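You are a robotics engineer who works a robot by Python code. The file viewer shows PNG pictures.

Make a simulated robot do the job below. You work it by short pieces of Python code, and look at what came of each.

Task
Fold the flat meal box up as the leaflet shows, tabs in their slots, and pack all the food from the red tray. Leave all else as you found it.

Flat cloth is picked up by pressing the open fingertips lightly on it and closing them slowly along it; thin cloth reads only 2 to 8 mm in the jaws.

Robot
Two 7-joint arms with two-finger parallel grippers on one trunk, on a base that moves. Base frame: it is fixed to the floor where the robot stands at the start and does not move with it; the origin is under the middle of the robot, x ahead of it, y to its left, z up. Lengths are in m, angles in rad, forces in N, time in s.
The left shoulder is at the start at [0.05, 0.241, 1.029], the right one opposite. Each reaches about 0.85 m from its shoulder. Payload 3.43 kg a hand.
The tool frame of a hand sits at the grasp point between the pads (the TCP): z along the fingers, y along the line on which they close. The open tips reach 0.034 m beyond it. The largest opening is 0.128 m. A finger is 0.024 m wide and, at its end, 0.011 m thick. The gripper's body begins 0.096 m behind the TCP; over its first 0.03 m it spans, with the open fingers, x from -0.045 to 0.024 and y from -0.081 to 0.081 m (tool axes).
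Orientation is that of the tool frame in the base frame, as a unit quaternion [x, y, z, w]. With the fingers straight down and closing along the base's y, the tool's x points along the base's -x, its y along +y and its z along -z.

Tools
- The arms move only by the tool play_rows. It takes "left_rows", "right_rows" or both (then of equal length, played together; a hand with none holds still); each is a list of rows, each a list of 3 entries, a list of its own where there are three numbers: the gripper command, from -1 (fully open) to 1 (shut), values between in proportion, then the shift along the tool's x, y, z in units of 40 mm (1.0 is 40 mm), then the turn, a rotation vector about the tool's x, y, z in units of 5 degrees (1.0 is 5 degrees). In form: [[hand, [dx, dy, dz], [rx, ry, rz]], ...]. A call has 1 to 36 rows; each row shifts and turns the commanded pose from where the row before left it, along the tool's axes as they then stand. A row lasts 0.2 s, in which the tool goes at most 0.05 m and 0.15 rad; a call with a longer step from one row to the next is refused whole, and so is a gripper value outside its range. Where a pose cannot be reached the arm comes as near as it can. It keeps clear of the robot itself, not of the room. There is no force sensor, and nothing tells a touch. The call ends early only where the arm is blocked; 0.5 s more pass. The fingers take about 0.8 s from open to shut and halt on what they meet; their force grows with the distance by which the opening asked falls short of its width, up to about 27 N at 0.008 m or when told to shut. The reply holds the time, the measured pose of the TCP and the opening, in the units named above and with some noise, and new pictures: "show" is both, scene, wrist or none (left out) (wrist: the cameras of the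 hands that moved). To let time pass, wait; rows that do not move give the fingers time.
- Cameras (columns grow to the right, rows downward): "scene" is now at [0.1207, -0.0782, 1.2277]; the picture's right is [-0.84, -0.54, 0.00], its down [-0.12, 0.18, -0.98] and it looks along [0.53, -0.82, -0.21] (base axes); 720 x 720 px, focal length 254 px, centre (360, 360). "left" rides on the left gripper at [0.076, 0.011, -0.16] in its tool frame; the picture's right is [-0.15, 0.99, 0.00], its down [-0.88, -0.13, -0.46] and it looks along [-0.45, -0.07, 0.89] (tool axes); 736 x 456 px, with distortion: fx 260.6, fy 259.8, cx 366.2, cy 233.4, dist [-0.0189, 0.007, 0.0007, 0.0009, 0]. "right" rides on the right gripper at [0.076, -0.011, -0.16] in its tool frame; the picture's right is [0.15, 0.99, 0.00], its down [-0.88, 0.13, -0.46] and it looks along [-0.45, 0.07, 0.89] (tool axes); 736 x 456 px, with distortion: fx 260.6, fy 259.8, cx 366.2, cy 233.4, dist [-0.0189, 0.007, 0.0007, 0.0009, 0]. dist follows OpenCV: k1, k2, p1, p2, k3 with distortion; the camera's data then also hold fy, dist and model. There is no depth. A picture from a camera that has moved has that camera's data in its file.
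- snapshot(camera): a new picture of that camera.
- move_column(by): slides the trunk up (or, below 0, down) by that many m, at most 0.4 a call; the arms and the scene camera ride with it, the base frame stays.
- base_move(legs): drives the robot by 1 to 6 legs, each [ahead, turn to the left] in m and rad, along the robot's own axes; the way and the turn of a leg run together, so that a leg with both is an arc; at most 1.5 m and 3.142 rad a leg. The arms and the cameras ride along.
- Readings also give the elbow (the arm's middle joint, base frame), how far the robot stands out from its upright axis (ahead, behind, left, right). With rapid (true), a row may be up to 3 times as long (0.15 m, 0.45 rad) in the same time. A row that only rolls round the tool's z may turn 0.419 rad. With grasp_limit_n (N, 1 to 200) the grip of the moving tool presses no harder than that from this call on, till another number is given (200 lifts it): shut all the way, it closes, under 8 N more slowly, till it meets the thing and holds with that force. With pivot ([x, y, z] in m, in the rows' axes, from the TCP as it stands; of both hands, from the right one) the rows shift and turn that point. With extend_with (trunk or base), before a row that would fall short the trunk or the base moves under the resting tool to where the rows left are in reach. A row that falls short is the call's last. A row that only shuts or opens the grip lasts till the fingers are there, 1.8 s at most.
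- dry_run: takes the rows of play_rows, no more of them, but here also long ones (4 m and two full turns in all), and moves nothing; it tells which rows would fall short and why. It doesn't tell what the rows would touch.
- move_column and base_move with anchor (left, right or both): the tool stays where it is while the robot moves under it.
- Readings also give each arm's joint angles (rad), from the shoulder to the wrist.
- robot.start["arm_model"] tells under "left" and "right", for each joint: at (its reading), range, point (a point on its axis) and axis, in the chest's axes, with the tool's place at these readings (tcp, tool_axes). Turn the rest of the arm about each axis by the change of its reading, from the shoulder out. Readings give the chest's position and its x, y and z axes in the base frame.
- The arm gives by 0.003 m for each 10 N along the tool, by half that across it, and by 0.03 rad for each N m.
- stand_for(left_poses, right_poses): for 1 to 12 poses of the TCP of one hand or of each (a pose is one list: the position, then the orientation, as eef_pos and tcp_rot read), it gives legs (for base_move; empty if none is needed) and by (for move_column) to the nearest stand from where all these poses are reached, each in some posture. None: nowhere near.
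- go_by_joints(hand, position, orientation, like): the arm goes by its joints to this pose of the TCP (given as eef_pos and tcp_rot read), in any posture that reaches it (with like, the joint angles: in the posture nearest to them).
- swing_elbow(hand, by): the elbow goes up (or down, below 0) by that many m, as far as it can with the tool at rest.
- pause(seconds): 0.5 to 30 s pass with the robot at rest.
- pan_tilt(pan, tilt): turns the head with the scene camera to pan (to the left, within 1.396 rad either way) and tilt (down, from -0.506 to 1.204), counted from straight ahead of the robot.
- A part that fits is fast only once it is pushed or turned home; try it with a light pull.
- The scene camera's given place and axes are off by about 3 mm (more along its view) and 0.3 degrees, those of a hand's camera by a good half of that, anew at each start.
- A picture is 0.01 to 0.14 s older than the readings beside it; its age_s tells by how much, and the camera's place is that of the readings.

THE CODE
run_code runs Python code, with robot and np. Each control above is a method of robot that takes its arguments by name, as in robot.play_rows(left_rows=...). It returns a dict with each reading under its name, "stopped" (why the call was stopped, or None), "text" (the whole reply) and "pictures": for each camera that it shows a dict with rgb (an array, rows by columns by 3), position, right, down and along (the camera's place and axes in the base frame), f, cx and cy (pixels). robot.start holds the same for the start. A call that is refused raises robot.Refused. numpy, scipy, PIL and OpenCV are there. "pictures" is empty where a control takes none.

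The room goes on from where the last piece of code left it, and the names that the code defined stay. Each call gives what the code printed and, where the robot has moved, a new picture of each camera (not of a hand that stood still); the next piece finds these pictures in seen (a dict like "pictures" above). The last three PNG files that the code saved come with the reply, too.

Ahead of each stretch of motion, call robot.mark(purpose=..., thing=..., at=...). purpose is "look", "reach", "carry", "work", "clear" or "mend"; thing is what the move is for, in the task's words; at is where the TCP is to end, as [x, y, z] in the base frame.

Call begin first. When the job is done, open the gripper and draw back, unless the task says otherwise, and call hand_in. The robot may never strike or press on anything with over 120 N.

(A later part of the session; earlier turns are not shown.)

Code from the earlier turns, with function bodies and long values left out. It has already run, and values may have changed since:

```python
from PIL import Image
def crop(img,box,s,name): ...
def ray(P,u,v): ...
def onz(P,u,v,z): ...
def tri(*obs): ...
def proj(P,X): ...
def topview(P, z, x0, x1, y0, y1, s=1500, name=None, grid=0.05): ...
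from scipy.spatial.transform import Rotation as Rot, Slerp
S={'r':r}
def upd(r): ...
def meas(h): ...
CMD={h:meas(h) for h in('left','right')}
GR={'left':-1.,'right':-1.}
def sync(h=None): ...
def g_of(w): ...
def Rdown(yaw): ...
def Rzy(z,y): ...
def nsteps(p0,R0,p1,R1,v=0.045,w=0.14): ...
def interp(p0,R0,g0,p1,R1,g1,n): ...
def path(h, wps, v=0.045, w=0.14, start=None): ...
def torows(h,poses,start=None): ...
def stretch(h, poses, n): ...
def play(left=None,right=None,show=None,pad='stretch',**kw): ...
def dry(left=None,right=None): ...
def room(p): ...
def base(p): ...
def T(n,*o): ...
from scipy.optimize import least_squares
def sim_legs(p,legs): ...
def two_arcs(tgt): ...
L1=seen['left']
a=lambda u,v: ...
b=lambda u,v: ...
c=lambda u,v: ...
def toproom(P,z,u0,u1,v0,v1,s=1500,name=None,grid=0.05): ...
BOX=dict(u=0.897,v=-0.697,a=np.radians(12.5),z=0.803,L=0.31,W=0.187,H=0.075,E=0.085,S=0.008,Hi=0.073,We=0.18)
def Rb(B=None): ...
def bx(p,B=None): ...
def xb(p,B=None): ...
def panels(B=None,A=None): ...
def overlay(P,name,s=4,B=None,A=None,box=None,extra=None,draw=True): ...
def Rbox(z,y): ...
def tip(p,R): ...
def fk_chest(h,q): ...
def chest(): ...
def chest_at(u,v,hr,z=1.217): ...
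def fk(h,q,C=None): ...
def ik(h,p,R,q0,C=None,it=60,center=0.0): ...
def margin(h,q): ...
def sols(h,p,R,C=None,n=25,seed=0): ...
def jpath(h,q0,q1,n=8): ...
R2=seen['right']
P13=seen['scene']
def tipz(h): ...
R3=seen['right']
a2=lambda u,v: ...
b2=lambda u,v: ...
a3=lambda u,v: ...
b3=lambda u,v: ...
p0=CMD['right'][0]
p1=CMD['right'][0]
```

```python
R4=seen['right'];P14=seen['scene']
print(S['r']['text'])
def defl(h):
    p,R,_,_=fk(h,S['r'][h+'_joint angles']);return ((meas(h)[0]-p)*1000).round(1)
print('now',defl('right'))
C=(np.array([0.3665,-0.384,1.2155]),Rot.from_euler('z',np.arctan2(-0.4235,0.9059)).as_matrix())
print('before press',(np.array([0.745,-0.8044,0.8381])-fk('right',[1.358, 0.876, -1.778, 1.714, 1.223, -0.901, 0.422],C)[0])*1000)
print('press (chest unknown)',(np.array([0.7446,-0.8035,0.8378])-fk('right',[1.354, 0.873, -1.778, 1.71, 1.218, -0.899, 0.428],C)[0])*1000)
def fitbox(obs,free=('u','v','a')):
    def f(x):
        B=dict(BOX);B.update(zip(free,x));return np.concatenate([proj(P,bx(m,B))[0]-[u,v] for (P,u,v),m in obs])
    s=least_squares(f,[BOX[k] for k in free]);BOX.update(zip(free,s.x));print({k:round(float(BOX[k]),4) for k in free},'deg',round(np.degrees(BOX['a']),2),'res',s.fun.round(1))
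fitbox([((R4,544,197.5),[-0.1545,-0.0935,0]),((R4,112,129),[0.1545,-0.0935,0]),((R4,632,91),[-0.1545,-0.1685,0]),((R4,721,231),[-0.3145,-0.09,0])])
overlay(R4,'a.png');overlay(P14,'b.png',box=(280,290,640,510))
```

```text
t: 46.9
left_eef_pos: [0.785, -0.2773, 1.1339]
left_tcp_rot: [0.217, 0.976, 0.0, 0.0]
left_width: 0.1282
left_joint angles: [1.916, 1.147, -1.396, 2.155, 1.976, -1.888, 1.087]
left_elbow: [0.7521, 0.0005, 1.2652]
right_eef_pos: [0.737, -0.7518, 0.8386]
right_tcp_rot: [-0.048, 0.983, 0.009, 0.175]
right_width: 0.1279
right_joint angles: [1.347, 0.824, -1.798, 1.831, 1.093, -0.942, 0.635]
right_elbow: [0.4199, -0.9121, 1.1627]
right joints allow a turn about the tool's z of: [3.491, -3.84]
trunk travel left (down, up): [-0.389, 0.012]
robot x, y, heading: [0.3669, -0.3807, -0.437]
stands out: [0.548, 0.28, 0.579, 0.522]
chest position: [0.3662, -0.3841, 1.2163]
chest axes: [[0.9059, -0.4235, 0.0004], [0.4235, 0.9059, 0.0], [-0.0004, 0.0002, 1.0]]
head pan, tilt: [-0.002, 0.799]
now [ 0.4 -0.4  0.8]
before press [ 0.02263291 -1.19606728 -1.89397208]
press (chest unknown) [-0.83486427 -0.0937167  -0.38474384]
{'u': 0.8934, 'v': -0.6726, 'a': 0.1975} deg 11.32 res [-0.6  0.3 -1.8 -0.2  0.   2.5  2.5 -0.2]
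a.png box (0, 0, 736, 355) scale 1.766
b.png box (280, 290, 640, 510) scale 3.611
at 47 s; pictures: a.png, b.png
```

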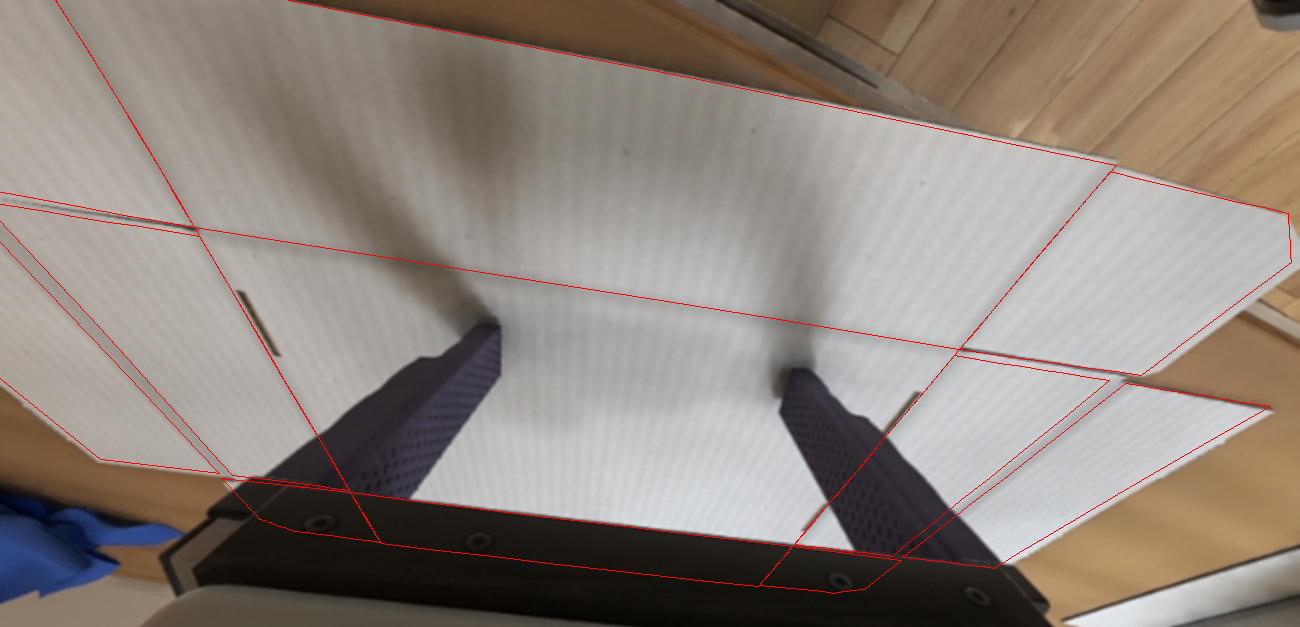

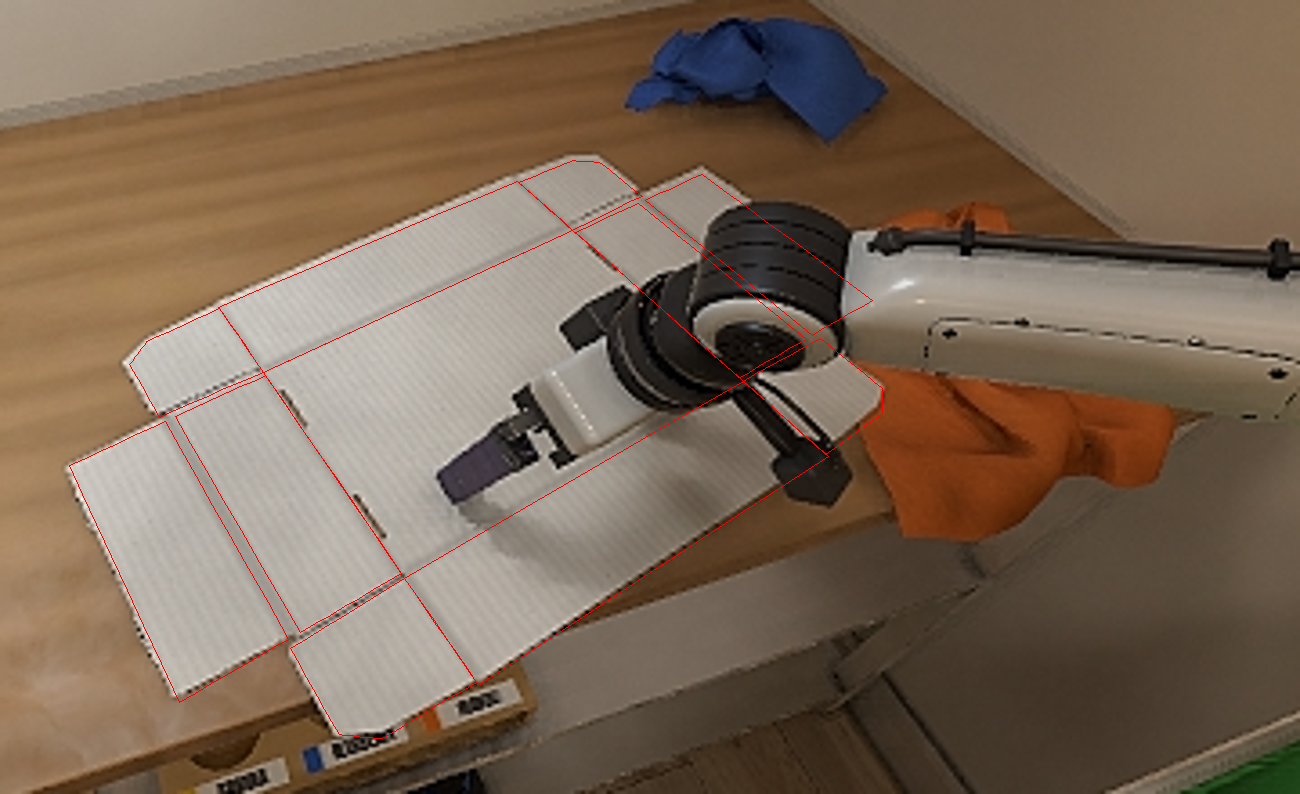

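```python
p1=CMD['right'][0]+[0,0,-0.003]
r=play(right=path('right',[(p1,None,None),(p1+base([-0.028,0.035,0]),None,None,0.012)]),show='wrist')
print(tipz('right'),defl('right'),r['chest position'])
overlay(r['pictures']['right'],'a.png',draw=False,box=(0,0,736,330))
```

```text
right at [ 0.7124 -0.7142  0.8377] err [ 0.5 -1.4  6.3] mm [-0.  -0.6 -0.3] deg w 0.1278 q [1.311, 0.82, -1.794, 1.97, 0.967, -1.004, 0.803]
[0.8017, 0.8016] [-0.4 -0.9  0.2] [0.3663, -0.384, 1.2163]
a.png box (0, 0, 736, 330) scale 1.766
at 49 s; pictures: scene, right, a.png
```

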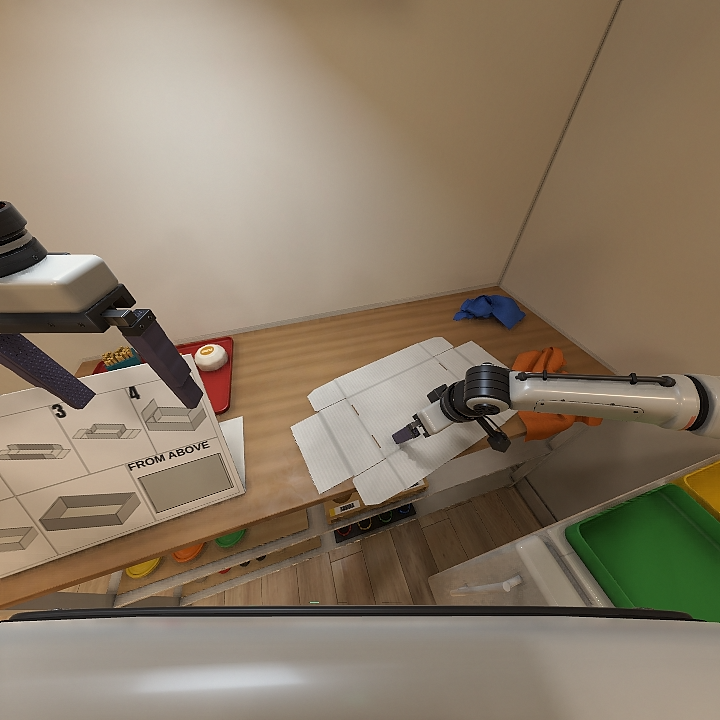

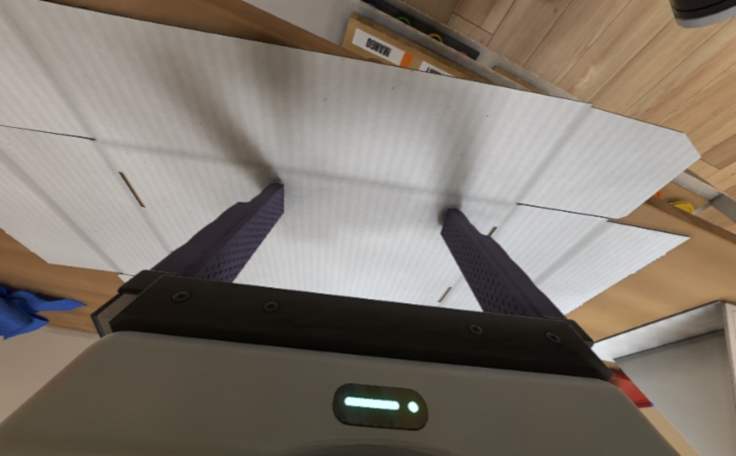

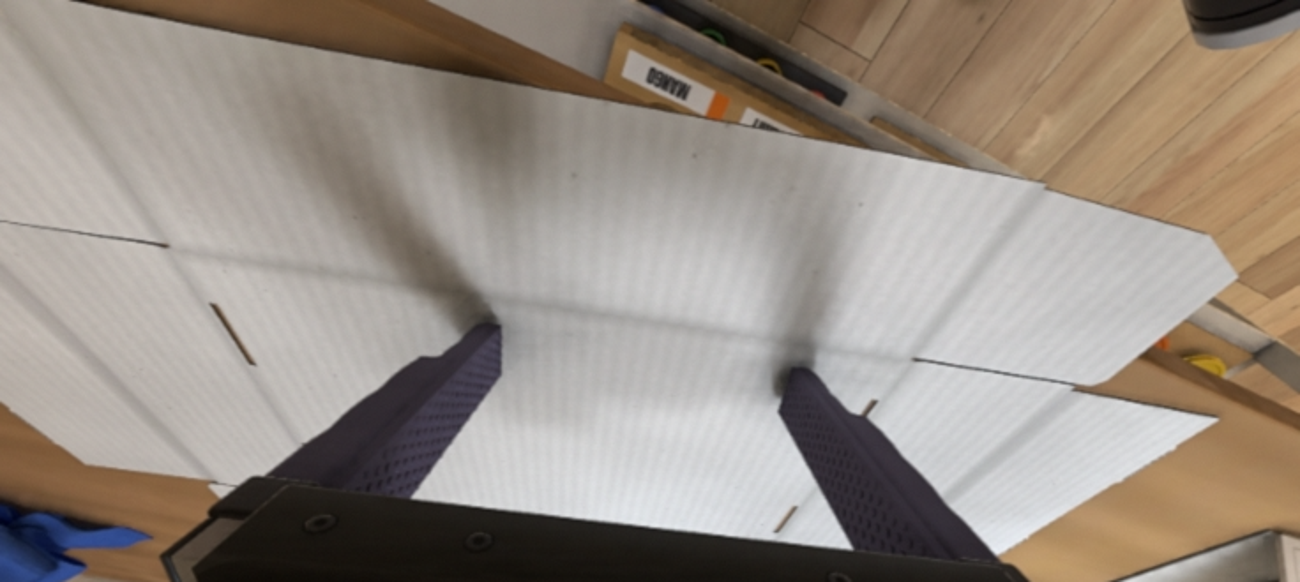

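```python
R5=seen['right']
fitbox([((R5,914/1.766,359/1.766),[-0.1545,-0.0935,0]),((R5,168/1.766,245/1.766),[0.1545,-0.0935,0]),((R5,1046/1.766,184/1.766),[-0.1545,-0.169,0]),((R5,1217/1.766,418/1.766),[-0.3145,-0.09,0])])
print(S['r']['right_joint angles'],S['r']['right_eef_pos'],S['r']['chest position'])
for i in range(2):
    r=robot.snapshot(camera='right');print({k:r.get(k) for k in('right_joint angles','right_eef_pos','chest position','t')})
r=play(right=path('right',[(None,None,None)]));print(defl('right'),r['chest position'],r['t'])
print(xb(meas('right')[0]+meas('right')[1].apply([0,0,0.034])))
```

```text
{'u': 0.8785, 'v': -0.6492, 'a': 0.1959} deg 11.22 res [-1.4  1.5 -2.1 -0.2  0.1  2.3  3.4 -0. ]
[1.311, 0.82, -1.794, 1.97, 0.967, -1.004, 0.803] [0.7124, -0.7142, 0.8377] [0.3663, -0.384, 1.2163]
{'right_joint angles': None, 'right_eef_pos': None, 'chest position': None, 't': None}
{'right_joint angles': None, 'right_eef_pos': None, 'chest position': None, 't': None}
right at [ 0.7124 -0.7141  0.8376] err [ 0.5 -1.3  6.2] mm [-0.  -0.8 -0.3] deg w 0.1278 q [1.311, 0.82, -1.794, 1.97, 0.965, -1.002, 0.803]
[-0.9 -0.9 -0.2] [0.3662, -0.384, 1.2163] 48.9
[-0.0386 -0.071   0.0043]
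at 49 s; pictures: scene
```

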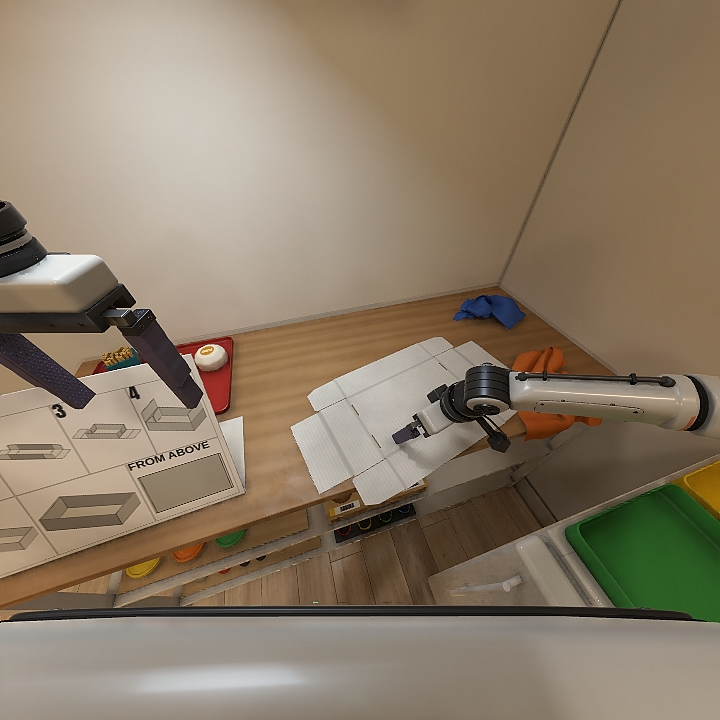

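```python
B2=dict(BOX,u=0.852,v=-0.60)
t=np.radians(3)
Rl=Rb(B2)*Rzy([0,-np.sin(t),-np.cos(t)],[0,1,0])
wl=0.07
def padtip(p,R,w,side=1,B=None): return bx(p,B)-R.apply([0,side*w/2,0.034])
ph=padtip([-0.11,0.178,0.04],Rl,wl,B=B2)
print(room(ph))
Rm=CMD['left'][1]*Rot.from_rotvec((CMD['left'][1].inv()*Rl).as_rotvec()*0.5)
Lp=path('left',[(base([0.87,-0.39,1.09]),Rm,(g_of(wl)-1)/2),(ph,Rl,g_of(wl))],v=0.04)
Rp=path('right',[(CMD['right'][0]+base([-0.044,0.08,0]),None,None,0.01)])
dry(Lp,Rp);print(len(Lp),len(Rp))
q=S['r']['left_joint angles']
for p,R,g in Lp:
    q,e,pts=ik('left',p,R,q);print(q.round(2),round(e,4),room(pts[3]).round(2))
pe=padtip([-0.11,0.178,-0.005],Rl,wl,B=B2);print(ik('left',pe,Rl,q)[:2])
```

```text
[ 0.9726 -0.4639  0.8773]
left every row is in reach
right every row is in reach
13 10
[ 1.85  1.03 -1.37  2.1   1.93 -1.87  1.06] 0.0 [0.77 0.06 1.27]
[ 1.79  0.91 -1.35  2.04  1.89 -1.85  1.01] 0.0 [0.79 0.03 1.27]
[ 1.75  0.8  -1.35  1.96  1.84 -1.84  0.95] 0.0 [0.81 0.   1.26]
[ 1.72  0.69 -1.35  1.87  1.8  -1.83  0.87] 0.0 [ 0.82 -0.03  1.26]
[ 1.69  0.58 -1.35  1.76  1.75 -1.82  0.78] 0.0 [ 0.83 -0.07  1.25]
[ 1.67  0.47 -1.36  1.64  1.71 -1.81  0.67] 0.0 [ 0.84 -0.1   1.25]
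[ 1.59  0.44 -1.35  1.58  1.62 -1.79  0.55] 0.0 [ 0.84 -0.11  1.23]
[ 1.52  0.41 -1.35  1.51  1.55 -1.76  0.42] 0.0 [ 0.84 -0.12  1.21]
[ 1.46  0.36 -1.35  1.42  1.48 -1.73  0.29] 0.0 [ 0.84 -0.13  1.19]
[ 1.41  0.31 -1.35  1.32  1.42 -1.69  0.15] 0.0 [ 0.84 -0.15  1.17]
[ 1.36  0.26 -1.35  1.19  1.37 -1.65  0.01] 0.0 [ 0.83 -0.16  1.16]
[ 1.32  0.19 -1.36  1.04  1.33 -1.59 -0.15] 0.0 [ 0.83 -0.19  1.15]
[ 1.3   0.1  -1.38  0.84  1.31 -1.53 -0.33] 0.0001 [ 0.82 -0.21  1.14]
(array([ 1.233459  ,  0.05728473, -1.39232479,  0.74607189,  1.27650063,
       -1.44810653, -0.37585085]), np.float64(7.969172209421462e-05))
at 49 s; pictures: scene
```

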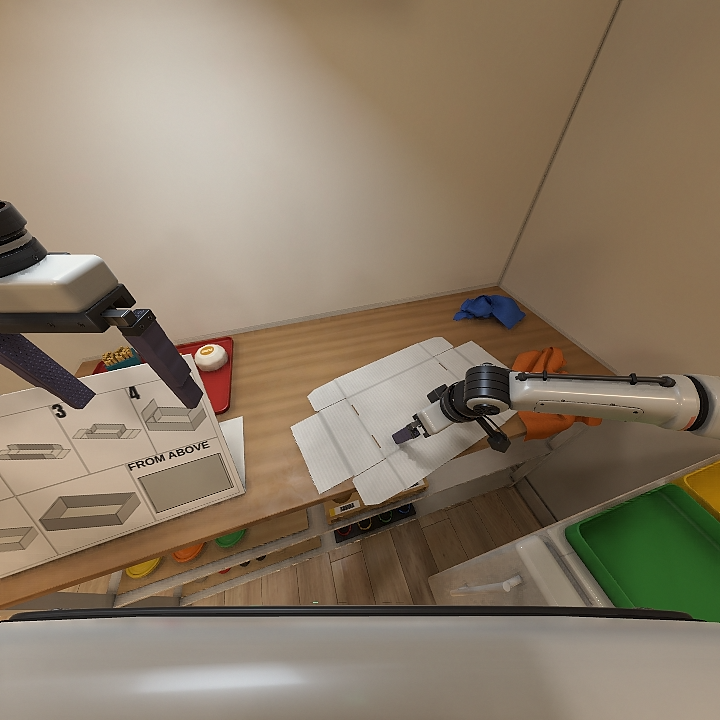

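```python
robot.mark(purpose="reach", thing="far long wall of the meal box", at=ph.tolist())
r=play(Lp,Rp)
print(room(r['left_elbow']),tipz('right'),r['chest position'])
```

```text
left at [ 0.9138 -0.5728  0.8761] err [ 0.8 -0.3 -1.2] mm [ 0.2  0.2 -0.1] deg w 0.07 q [1.384, 0.101, -1.6, 0.829, 1.517, -1.429, -0.323]
right at [ 0.679  -0.6297  0.8364] err [ 1.7 -1.4  5. ] mm [ 0.  -0.6 -0.6] deg w 0.1278 q [1.237, 0.682, -1.803, 2.135, 0.778, -1.171, 1.103]
[ 0.8242 -0.2117  1.1622] [0.8004, 0.8003] [0.366, -0.3847, 1.2202]
at 52 s; pictures: scene, right, left
```

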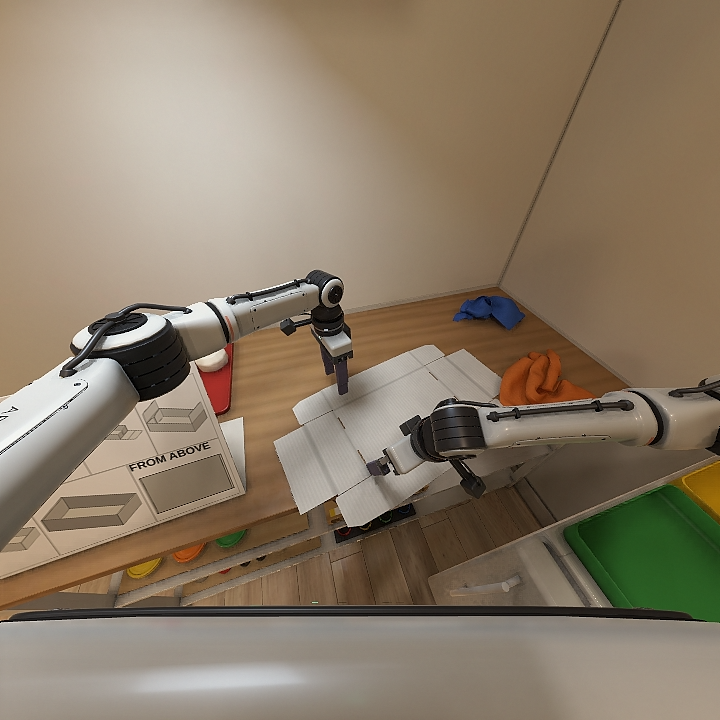

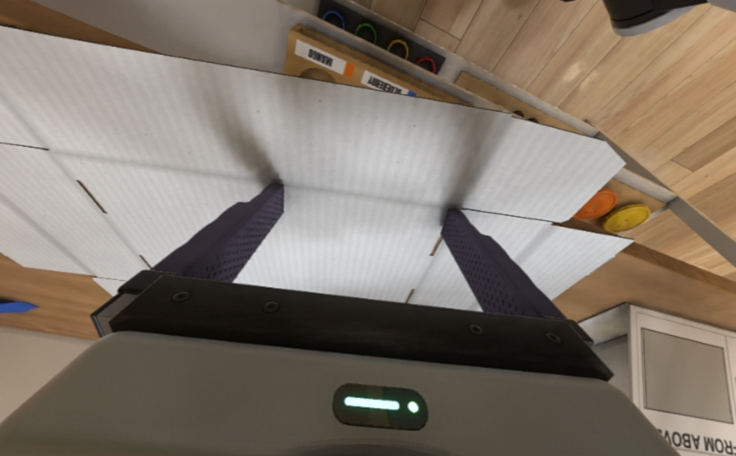

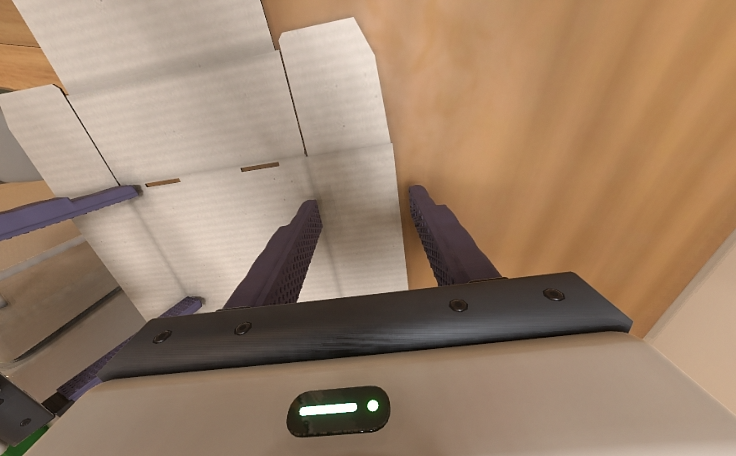

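```python
L2=seen['left'];R6=seen['right'];P15=seen['scene']
BOX.update(u=0.852,v=-0.60)
f=overlay(L2,'a.png',box=(120,0,460,320),draw=False)
fitbox([((L2,307,157),[-0.1545,0.0935,0]),((L2,393,143),[-0.1545,0.169,0]),((L2,120,186),[-0.1545,-0.0935,0]),((R6,49,149),[0.1545,-0.0935,0]),((R6,634,241),[-0.3145,-0.09,0])])
overlay(L2,'b.png',box=(120,0,460,320));overlay(P15,'c.png',box=(260,300,620,540))
```

```text
a.png box (120, 0, 460, 320) scale 3.125
{'u': 0.8534, 'v': -0.6049, 'a': 0.1956} deg 11.21 res [ 0.3  0.4 -1.   2.   4.6 -0.7  1.6 -1.   2.6 -0.8]
b.png box (120, 0, 460, 320) scale 3.125
c.png box (260, 300, 620, 540) scale 3.611
at 52 s; pictures: a.png, b.png, c.png
```

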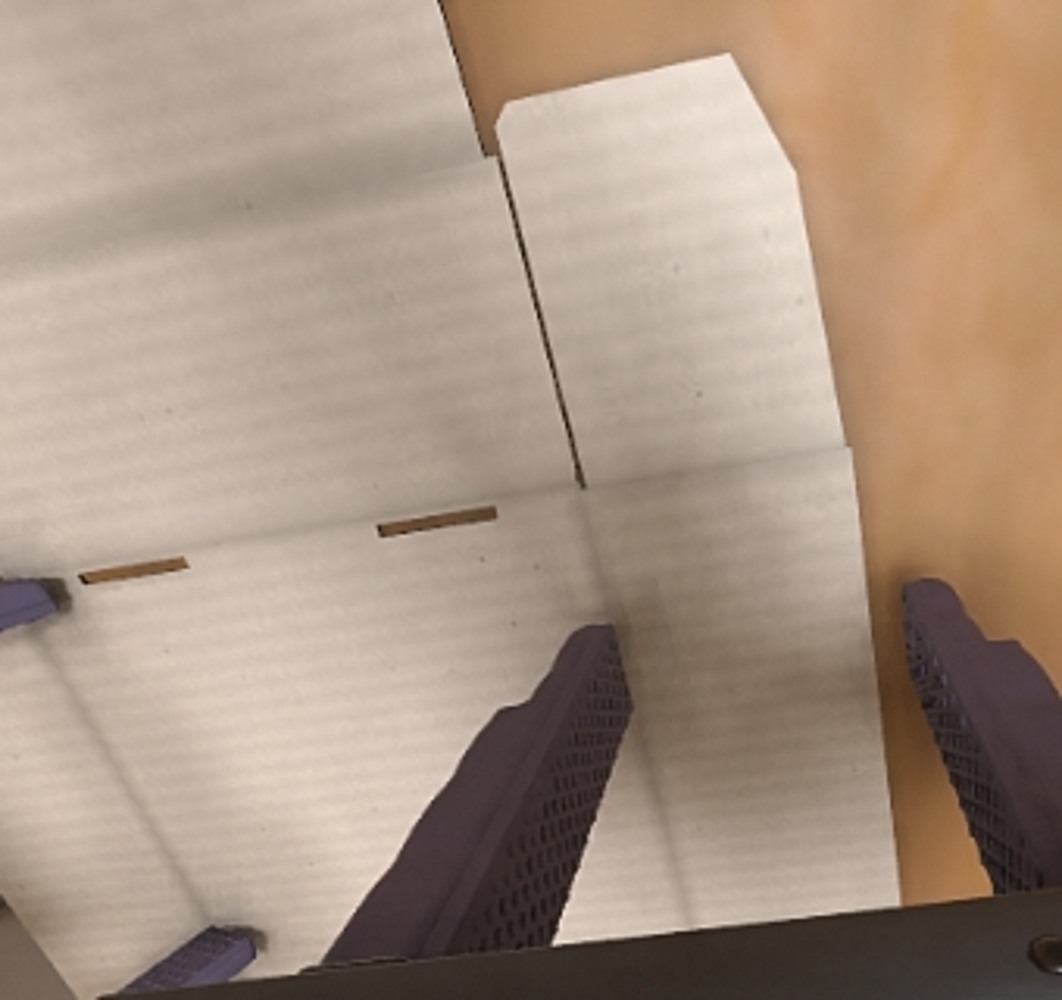

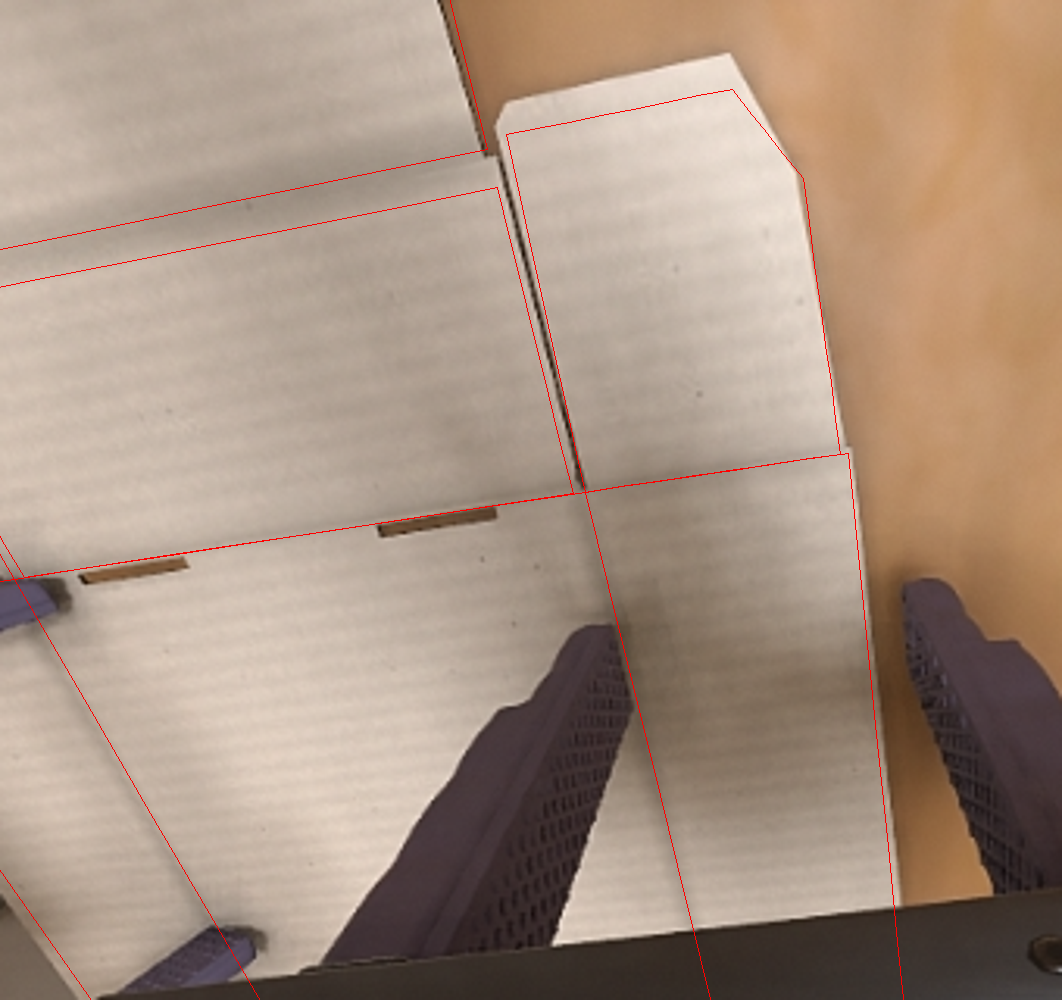

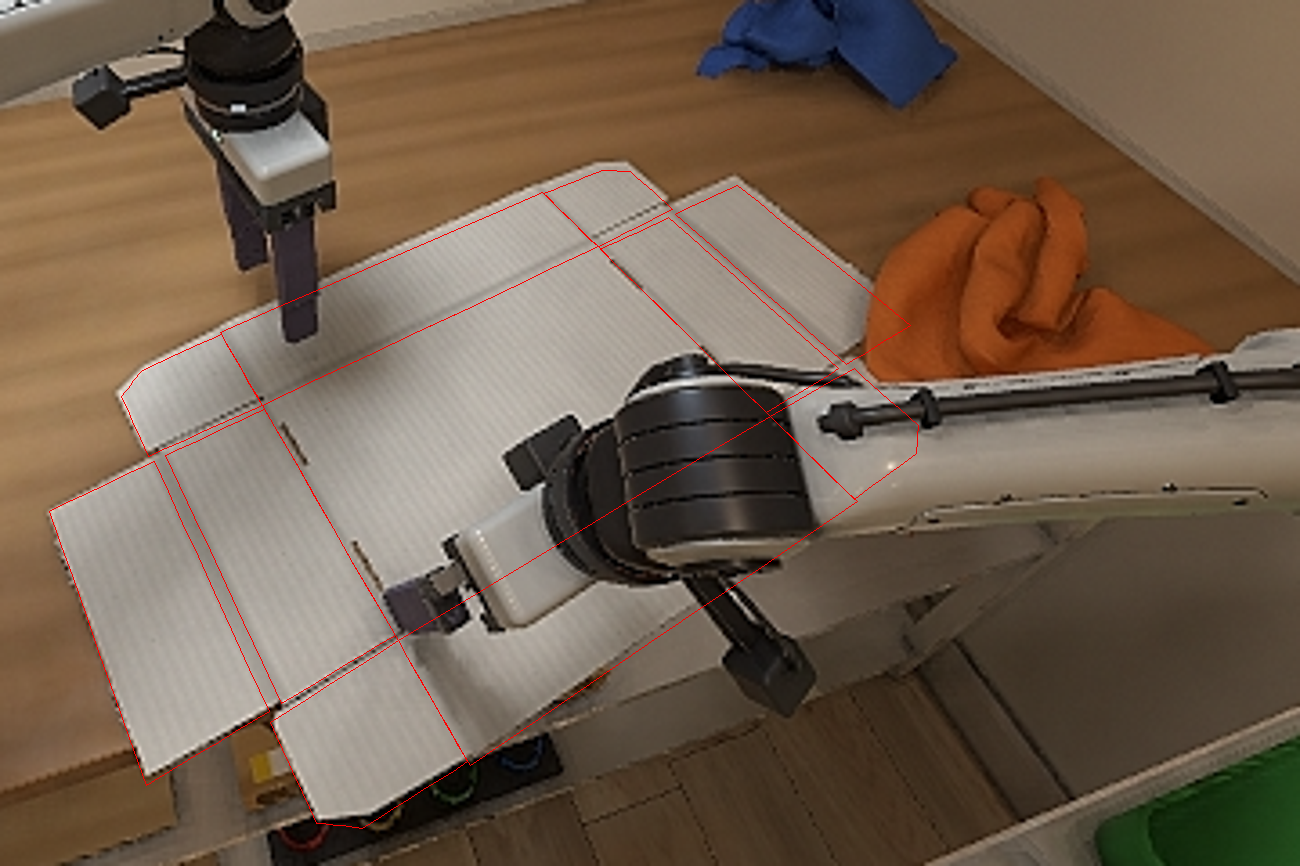

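```python
A=toproom(P13,0.81,0.6,1.1,-1.3,-0.75,1100);Bm=toproom(P15,0.81,0.6,1.1,-1.3,-0.75,1100);Cm=toproom(P14,0.81,0.6,1.1,-1.3,-0.75,1100)
im=Image.new('RGB',(A.width*2,A.height*2));im.paste(A,(0,0));im.paste(Bm,(A.width,0));im.paste(Cm,(0,A.height));im.paste(toproom(L1,0.81,0.6,1.1,-1.3,-0.75,1100),(A.width,A.height));im.save('a.png')
crop(P13,(480,320,660,460),6,'b.png');crop(P15,(480,320,660,460),6,'c.png')
```

```text
at 52 s; pictures: a.png, b.png, c.png
```

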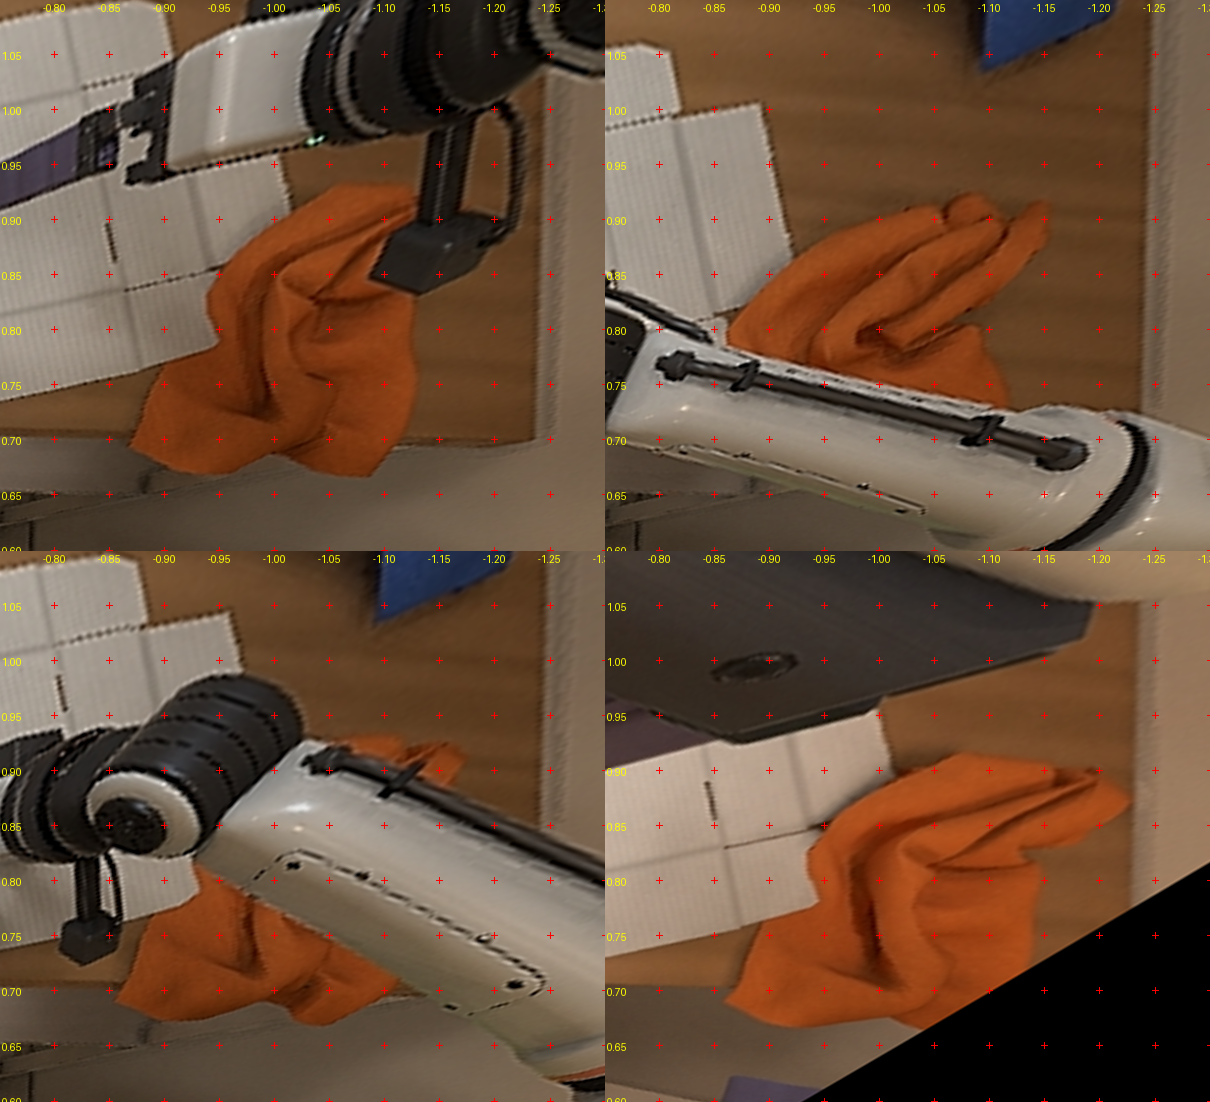

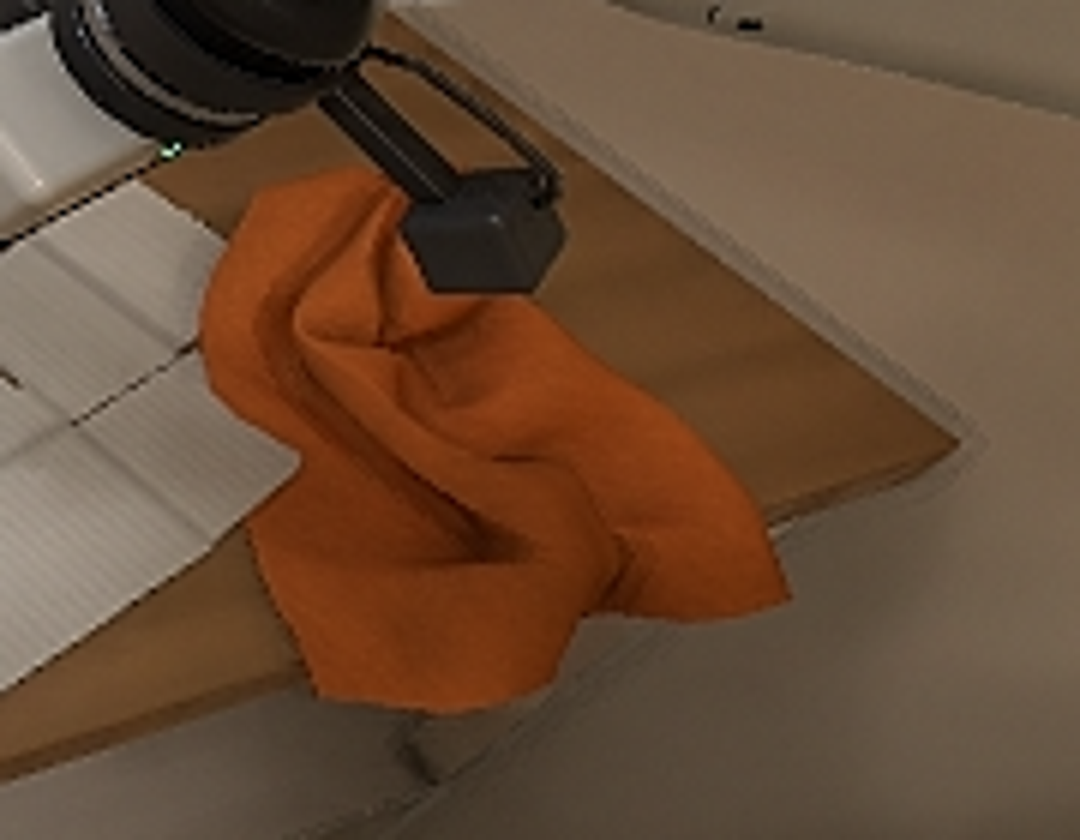

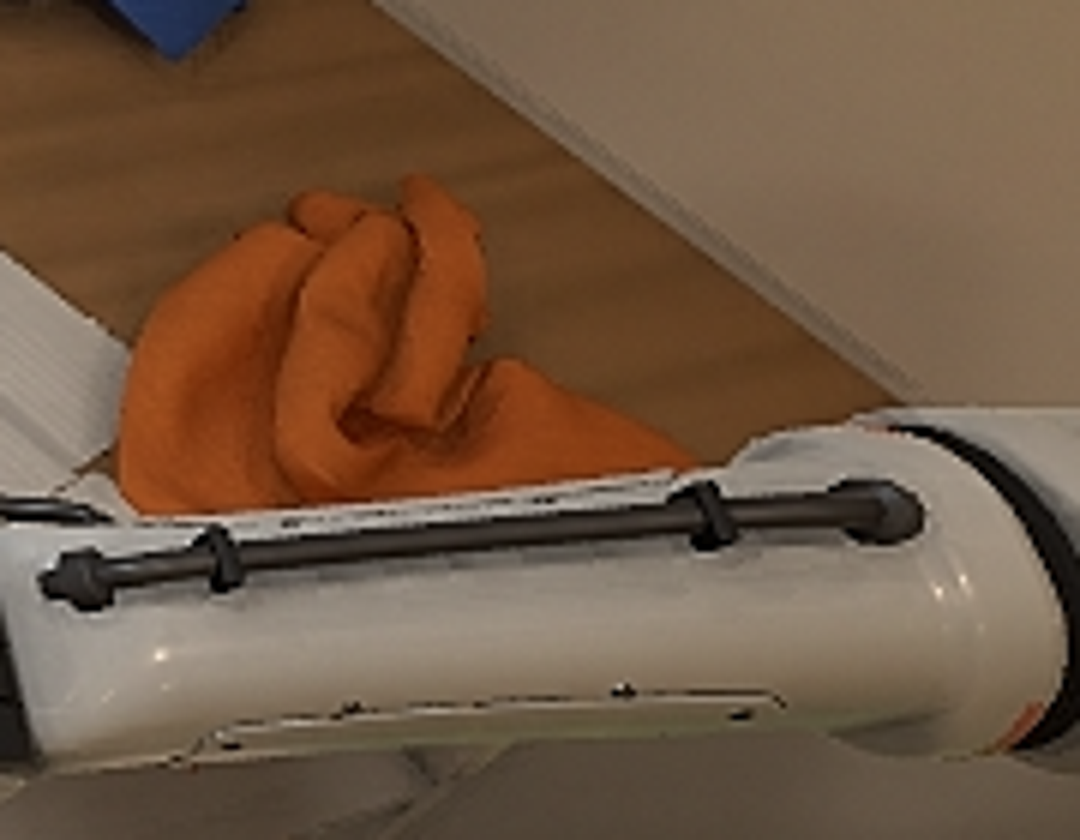

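```python
BOX.update(E=0.09,H=0.076,S=0.008,Hi=0.076)
t=np.radians(3.5);Rl=Rbox([0,-np.sin(t),-np.cos(t)],[0,1,0])
p=padtip([-0.11,0.1745,0.002],Rl,wl)
robot.mark(purpose="reach", thing="far long wall of the meal box", at=p.tolist())
r=play(path('left',[(p,Rl,None,0.015)]),path('right',[(CMD['right'][0]+[0,0,0.003],None,None)]))
print(tipz('left'),tipz('right'),r['chest position'],room(r['left_elbow']))
```

```text
left at [ 0.9119 -0.5792  0.8398] err [ 1.2 -1.4  0.2] mm [ 0.   0.3 -0.1] deg w 0.07 q [1.319, 0.03, -1.599, 0.691, 1.497, -1.382, -0.387]
right at [ 0.678  -0.6291  0.8377] err [ 0.7 -0.8  3.3] mm [ 0.1 -0.4 -0.4] deg w 0.1278 q [1.237, 0.682, -1.805, 2.136, 0.778, -1.173, 1.103]
[0.8082, 0.8031] [0.8016, 0.8017] [0.3664, -0.3847, 1.2202] [ 0.8166 -0.2319  1.1416]
at 54 s; pictures: scene, left
```

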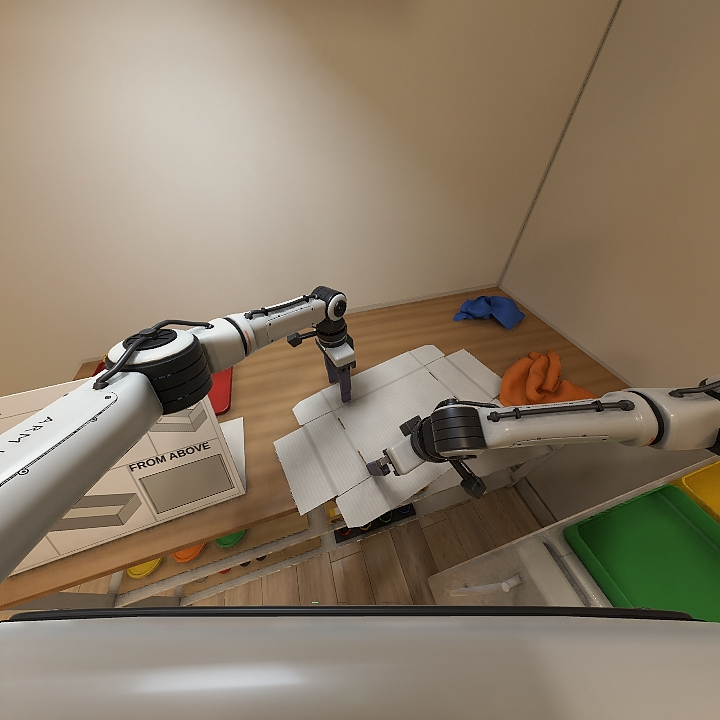

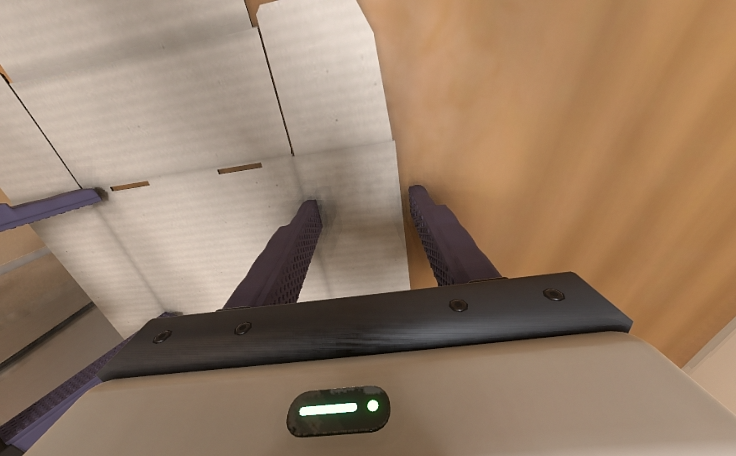

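```python
L3=seen['left']
f3=overlay(L3,'a.png',box=(200,120,460,300),draw=False,s=5)
f2=overlay(L2,'b.png',box=(200,120,460,300),draw=False,s=5)
p,R=meas('left')
print([proj(L3,p+R.apply([x,s*0.035,0.034]))[0].round(1) for s in(-1,1) for x in(0.012,-0.012)])
```

```text
a.png box (200, 120, 460, 300) scale 5
b.png box (200, 120, 460, 300) scale 5
[array([320.7, 202.9]), array([327.1, 229.7]), array([409.1, 190.5]), array([411.2, 218.6])]
at 54 s; pictures: a.png, b.png
```

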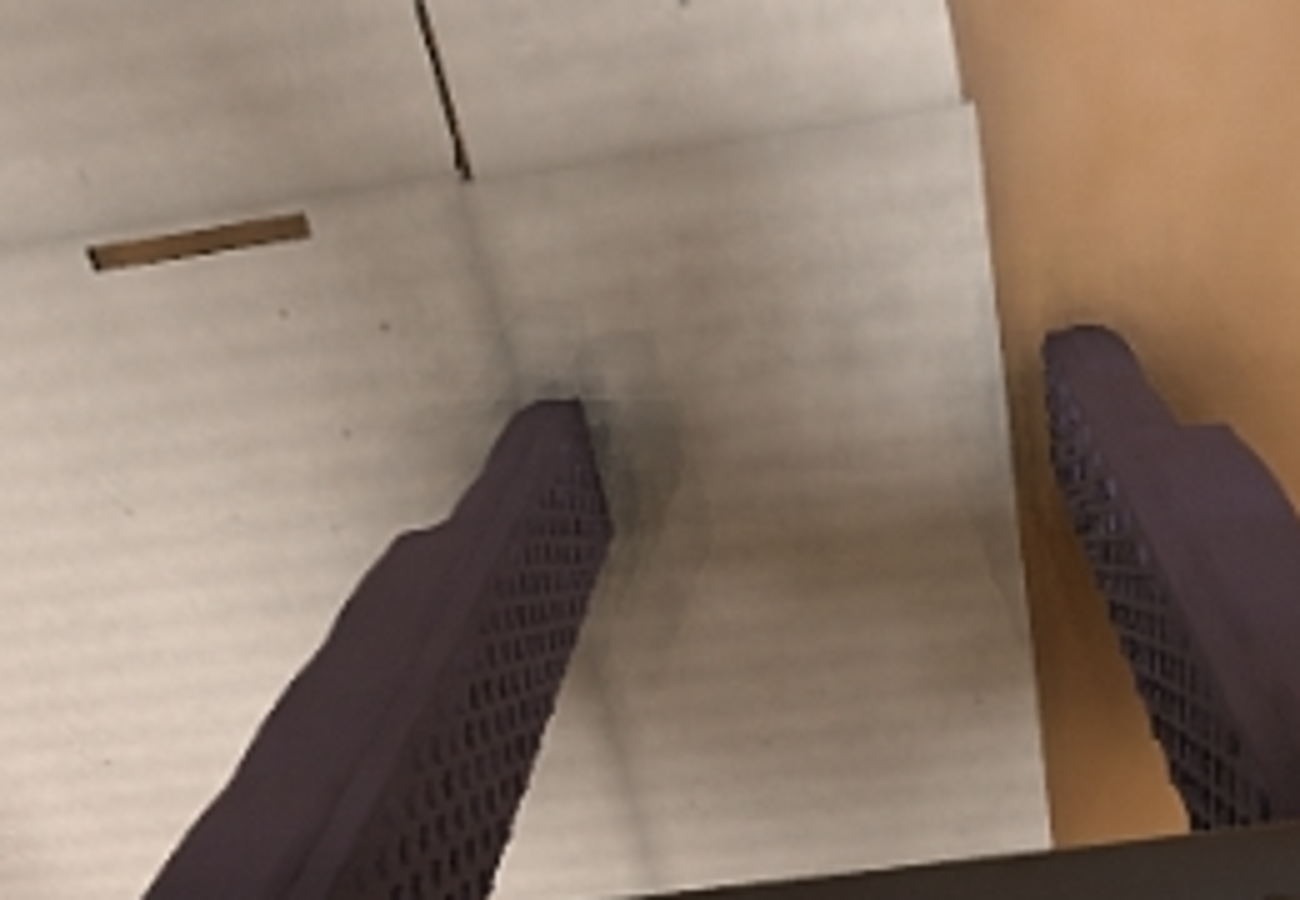

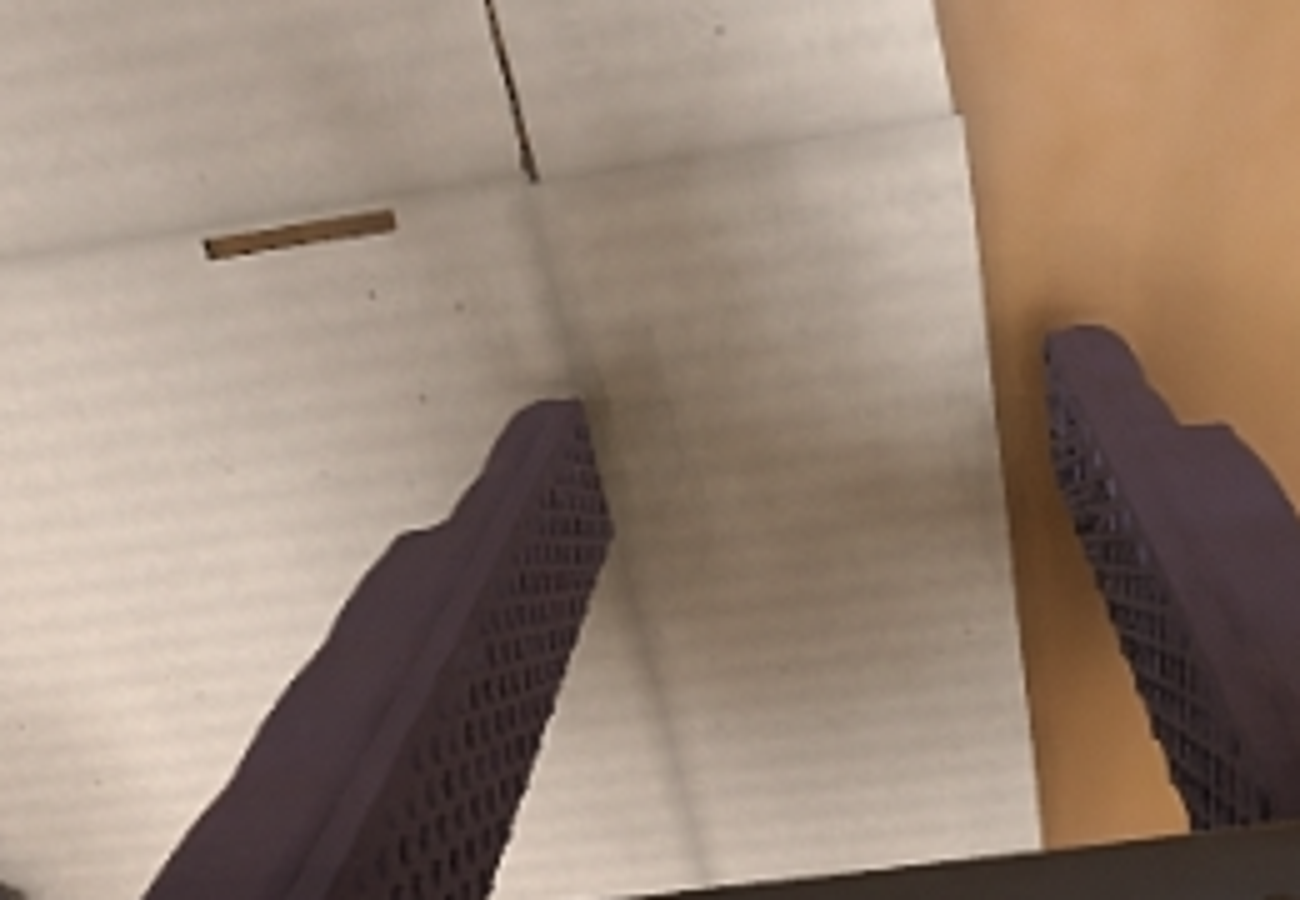

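```python
Y0=BOX['W']/2;H=0.076
pts_=[(0.1745,-0.002),(0.1745,-0.0045),(0.171,-0.0045),(0.168,-0.0045),(0.166,-0.004),(0.1655,-0.002)]
for th,d in((2,.0045),(5,.005),(9,.0055),(14,.006),(20,.0065),(27,.007),(35,.0075),(44,.008),(54,.008)):
    t=np.radians(th);pts_.append((Y0+H*np.cos(t)-d,-0.002+H*np.sin(t)))
Lp=[(padtip([-0.11,y,z],Rl,wl),Rl,GR['left']) for y,z in pts_]
robot.mark(purpose="work", thing="far long wall of the meal box", at=Lp[-1][0].tolist())
r=play(Lp)
```

```text
left at [ 0.8679 -0.5794  0.8972] err [1.4 2.  0.1] mm [-0.  -0.3  0.1] deg w 0.07 q [1.428, 0.154, -1.614, 1.079, 1.534, -1.454, -0.124]
at 57 s; pictures: scene, left
```

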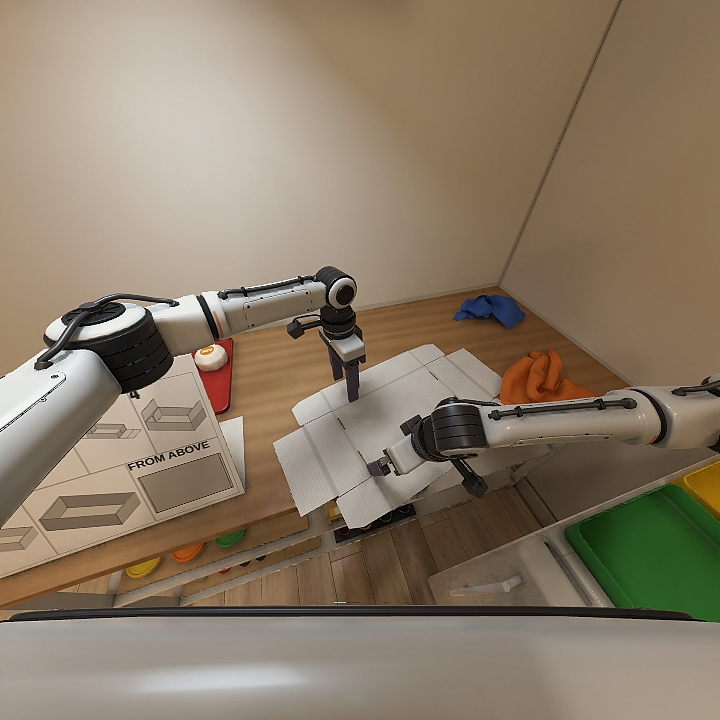

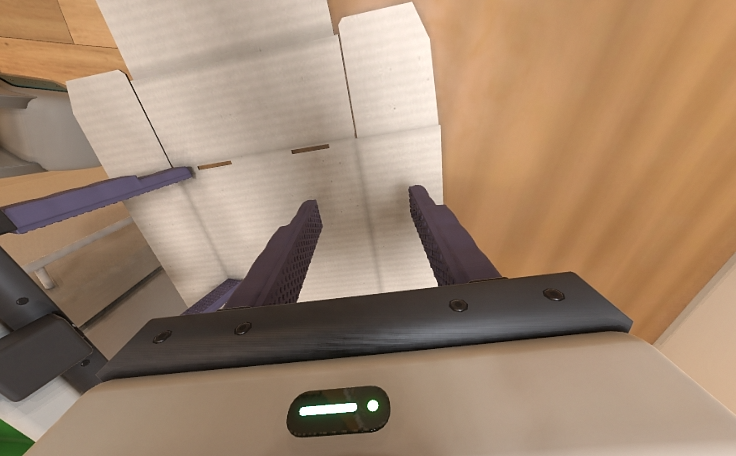

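```python
L4=seen['left'];P16=seen['scene']
for P in(L2,L3,L4): P['cx0']=P.get('cx0',P['cx']);P['cy0']=P.get('cy0',P['cy']);P['cx']=P['cx0']-2.4;P['cy']=P['cy0']-3.3
f4=overlay(L4,'a.png',box=(230,0,490,220),draw=False,s=5)
f4b=overlay(L4,'b.png',box=(150,0,490,310),draw=True,s=5)
print('before',xb(onz(*f3(466,180),0.8015)),xb(onz(*f3(974,103),0.8015)),xb(onz(*f3(1052,845),0.8015)))
print('z',tri(f3(466,180),f2(535,183)),tri(f3(974,103),f2(963,115)),tri(f3(95,270),f2(209,260)))
```

```text
a.png box (230, 0, 490, 220) scale 4.545
b.png box (150, 0, 490, 310) scale 3.226
before [-0.1554  0.0922  0.    ] [-0.1561  0.1696  0.    ] [-0.018   0.1717  0.    ]
z (array([ 0.8734, -0.5296,  0.8467]), [0.0014, 0.0014]) (array([ 0.9249, -0.4905,  1.0657]), [0.0002, 0.0002]) (array([ 0.8107, -0.5426,  0.8269]), [0.0013, 0.0013])
at 57 s; pictures: a.png, b.png
```

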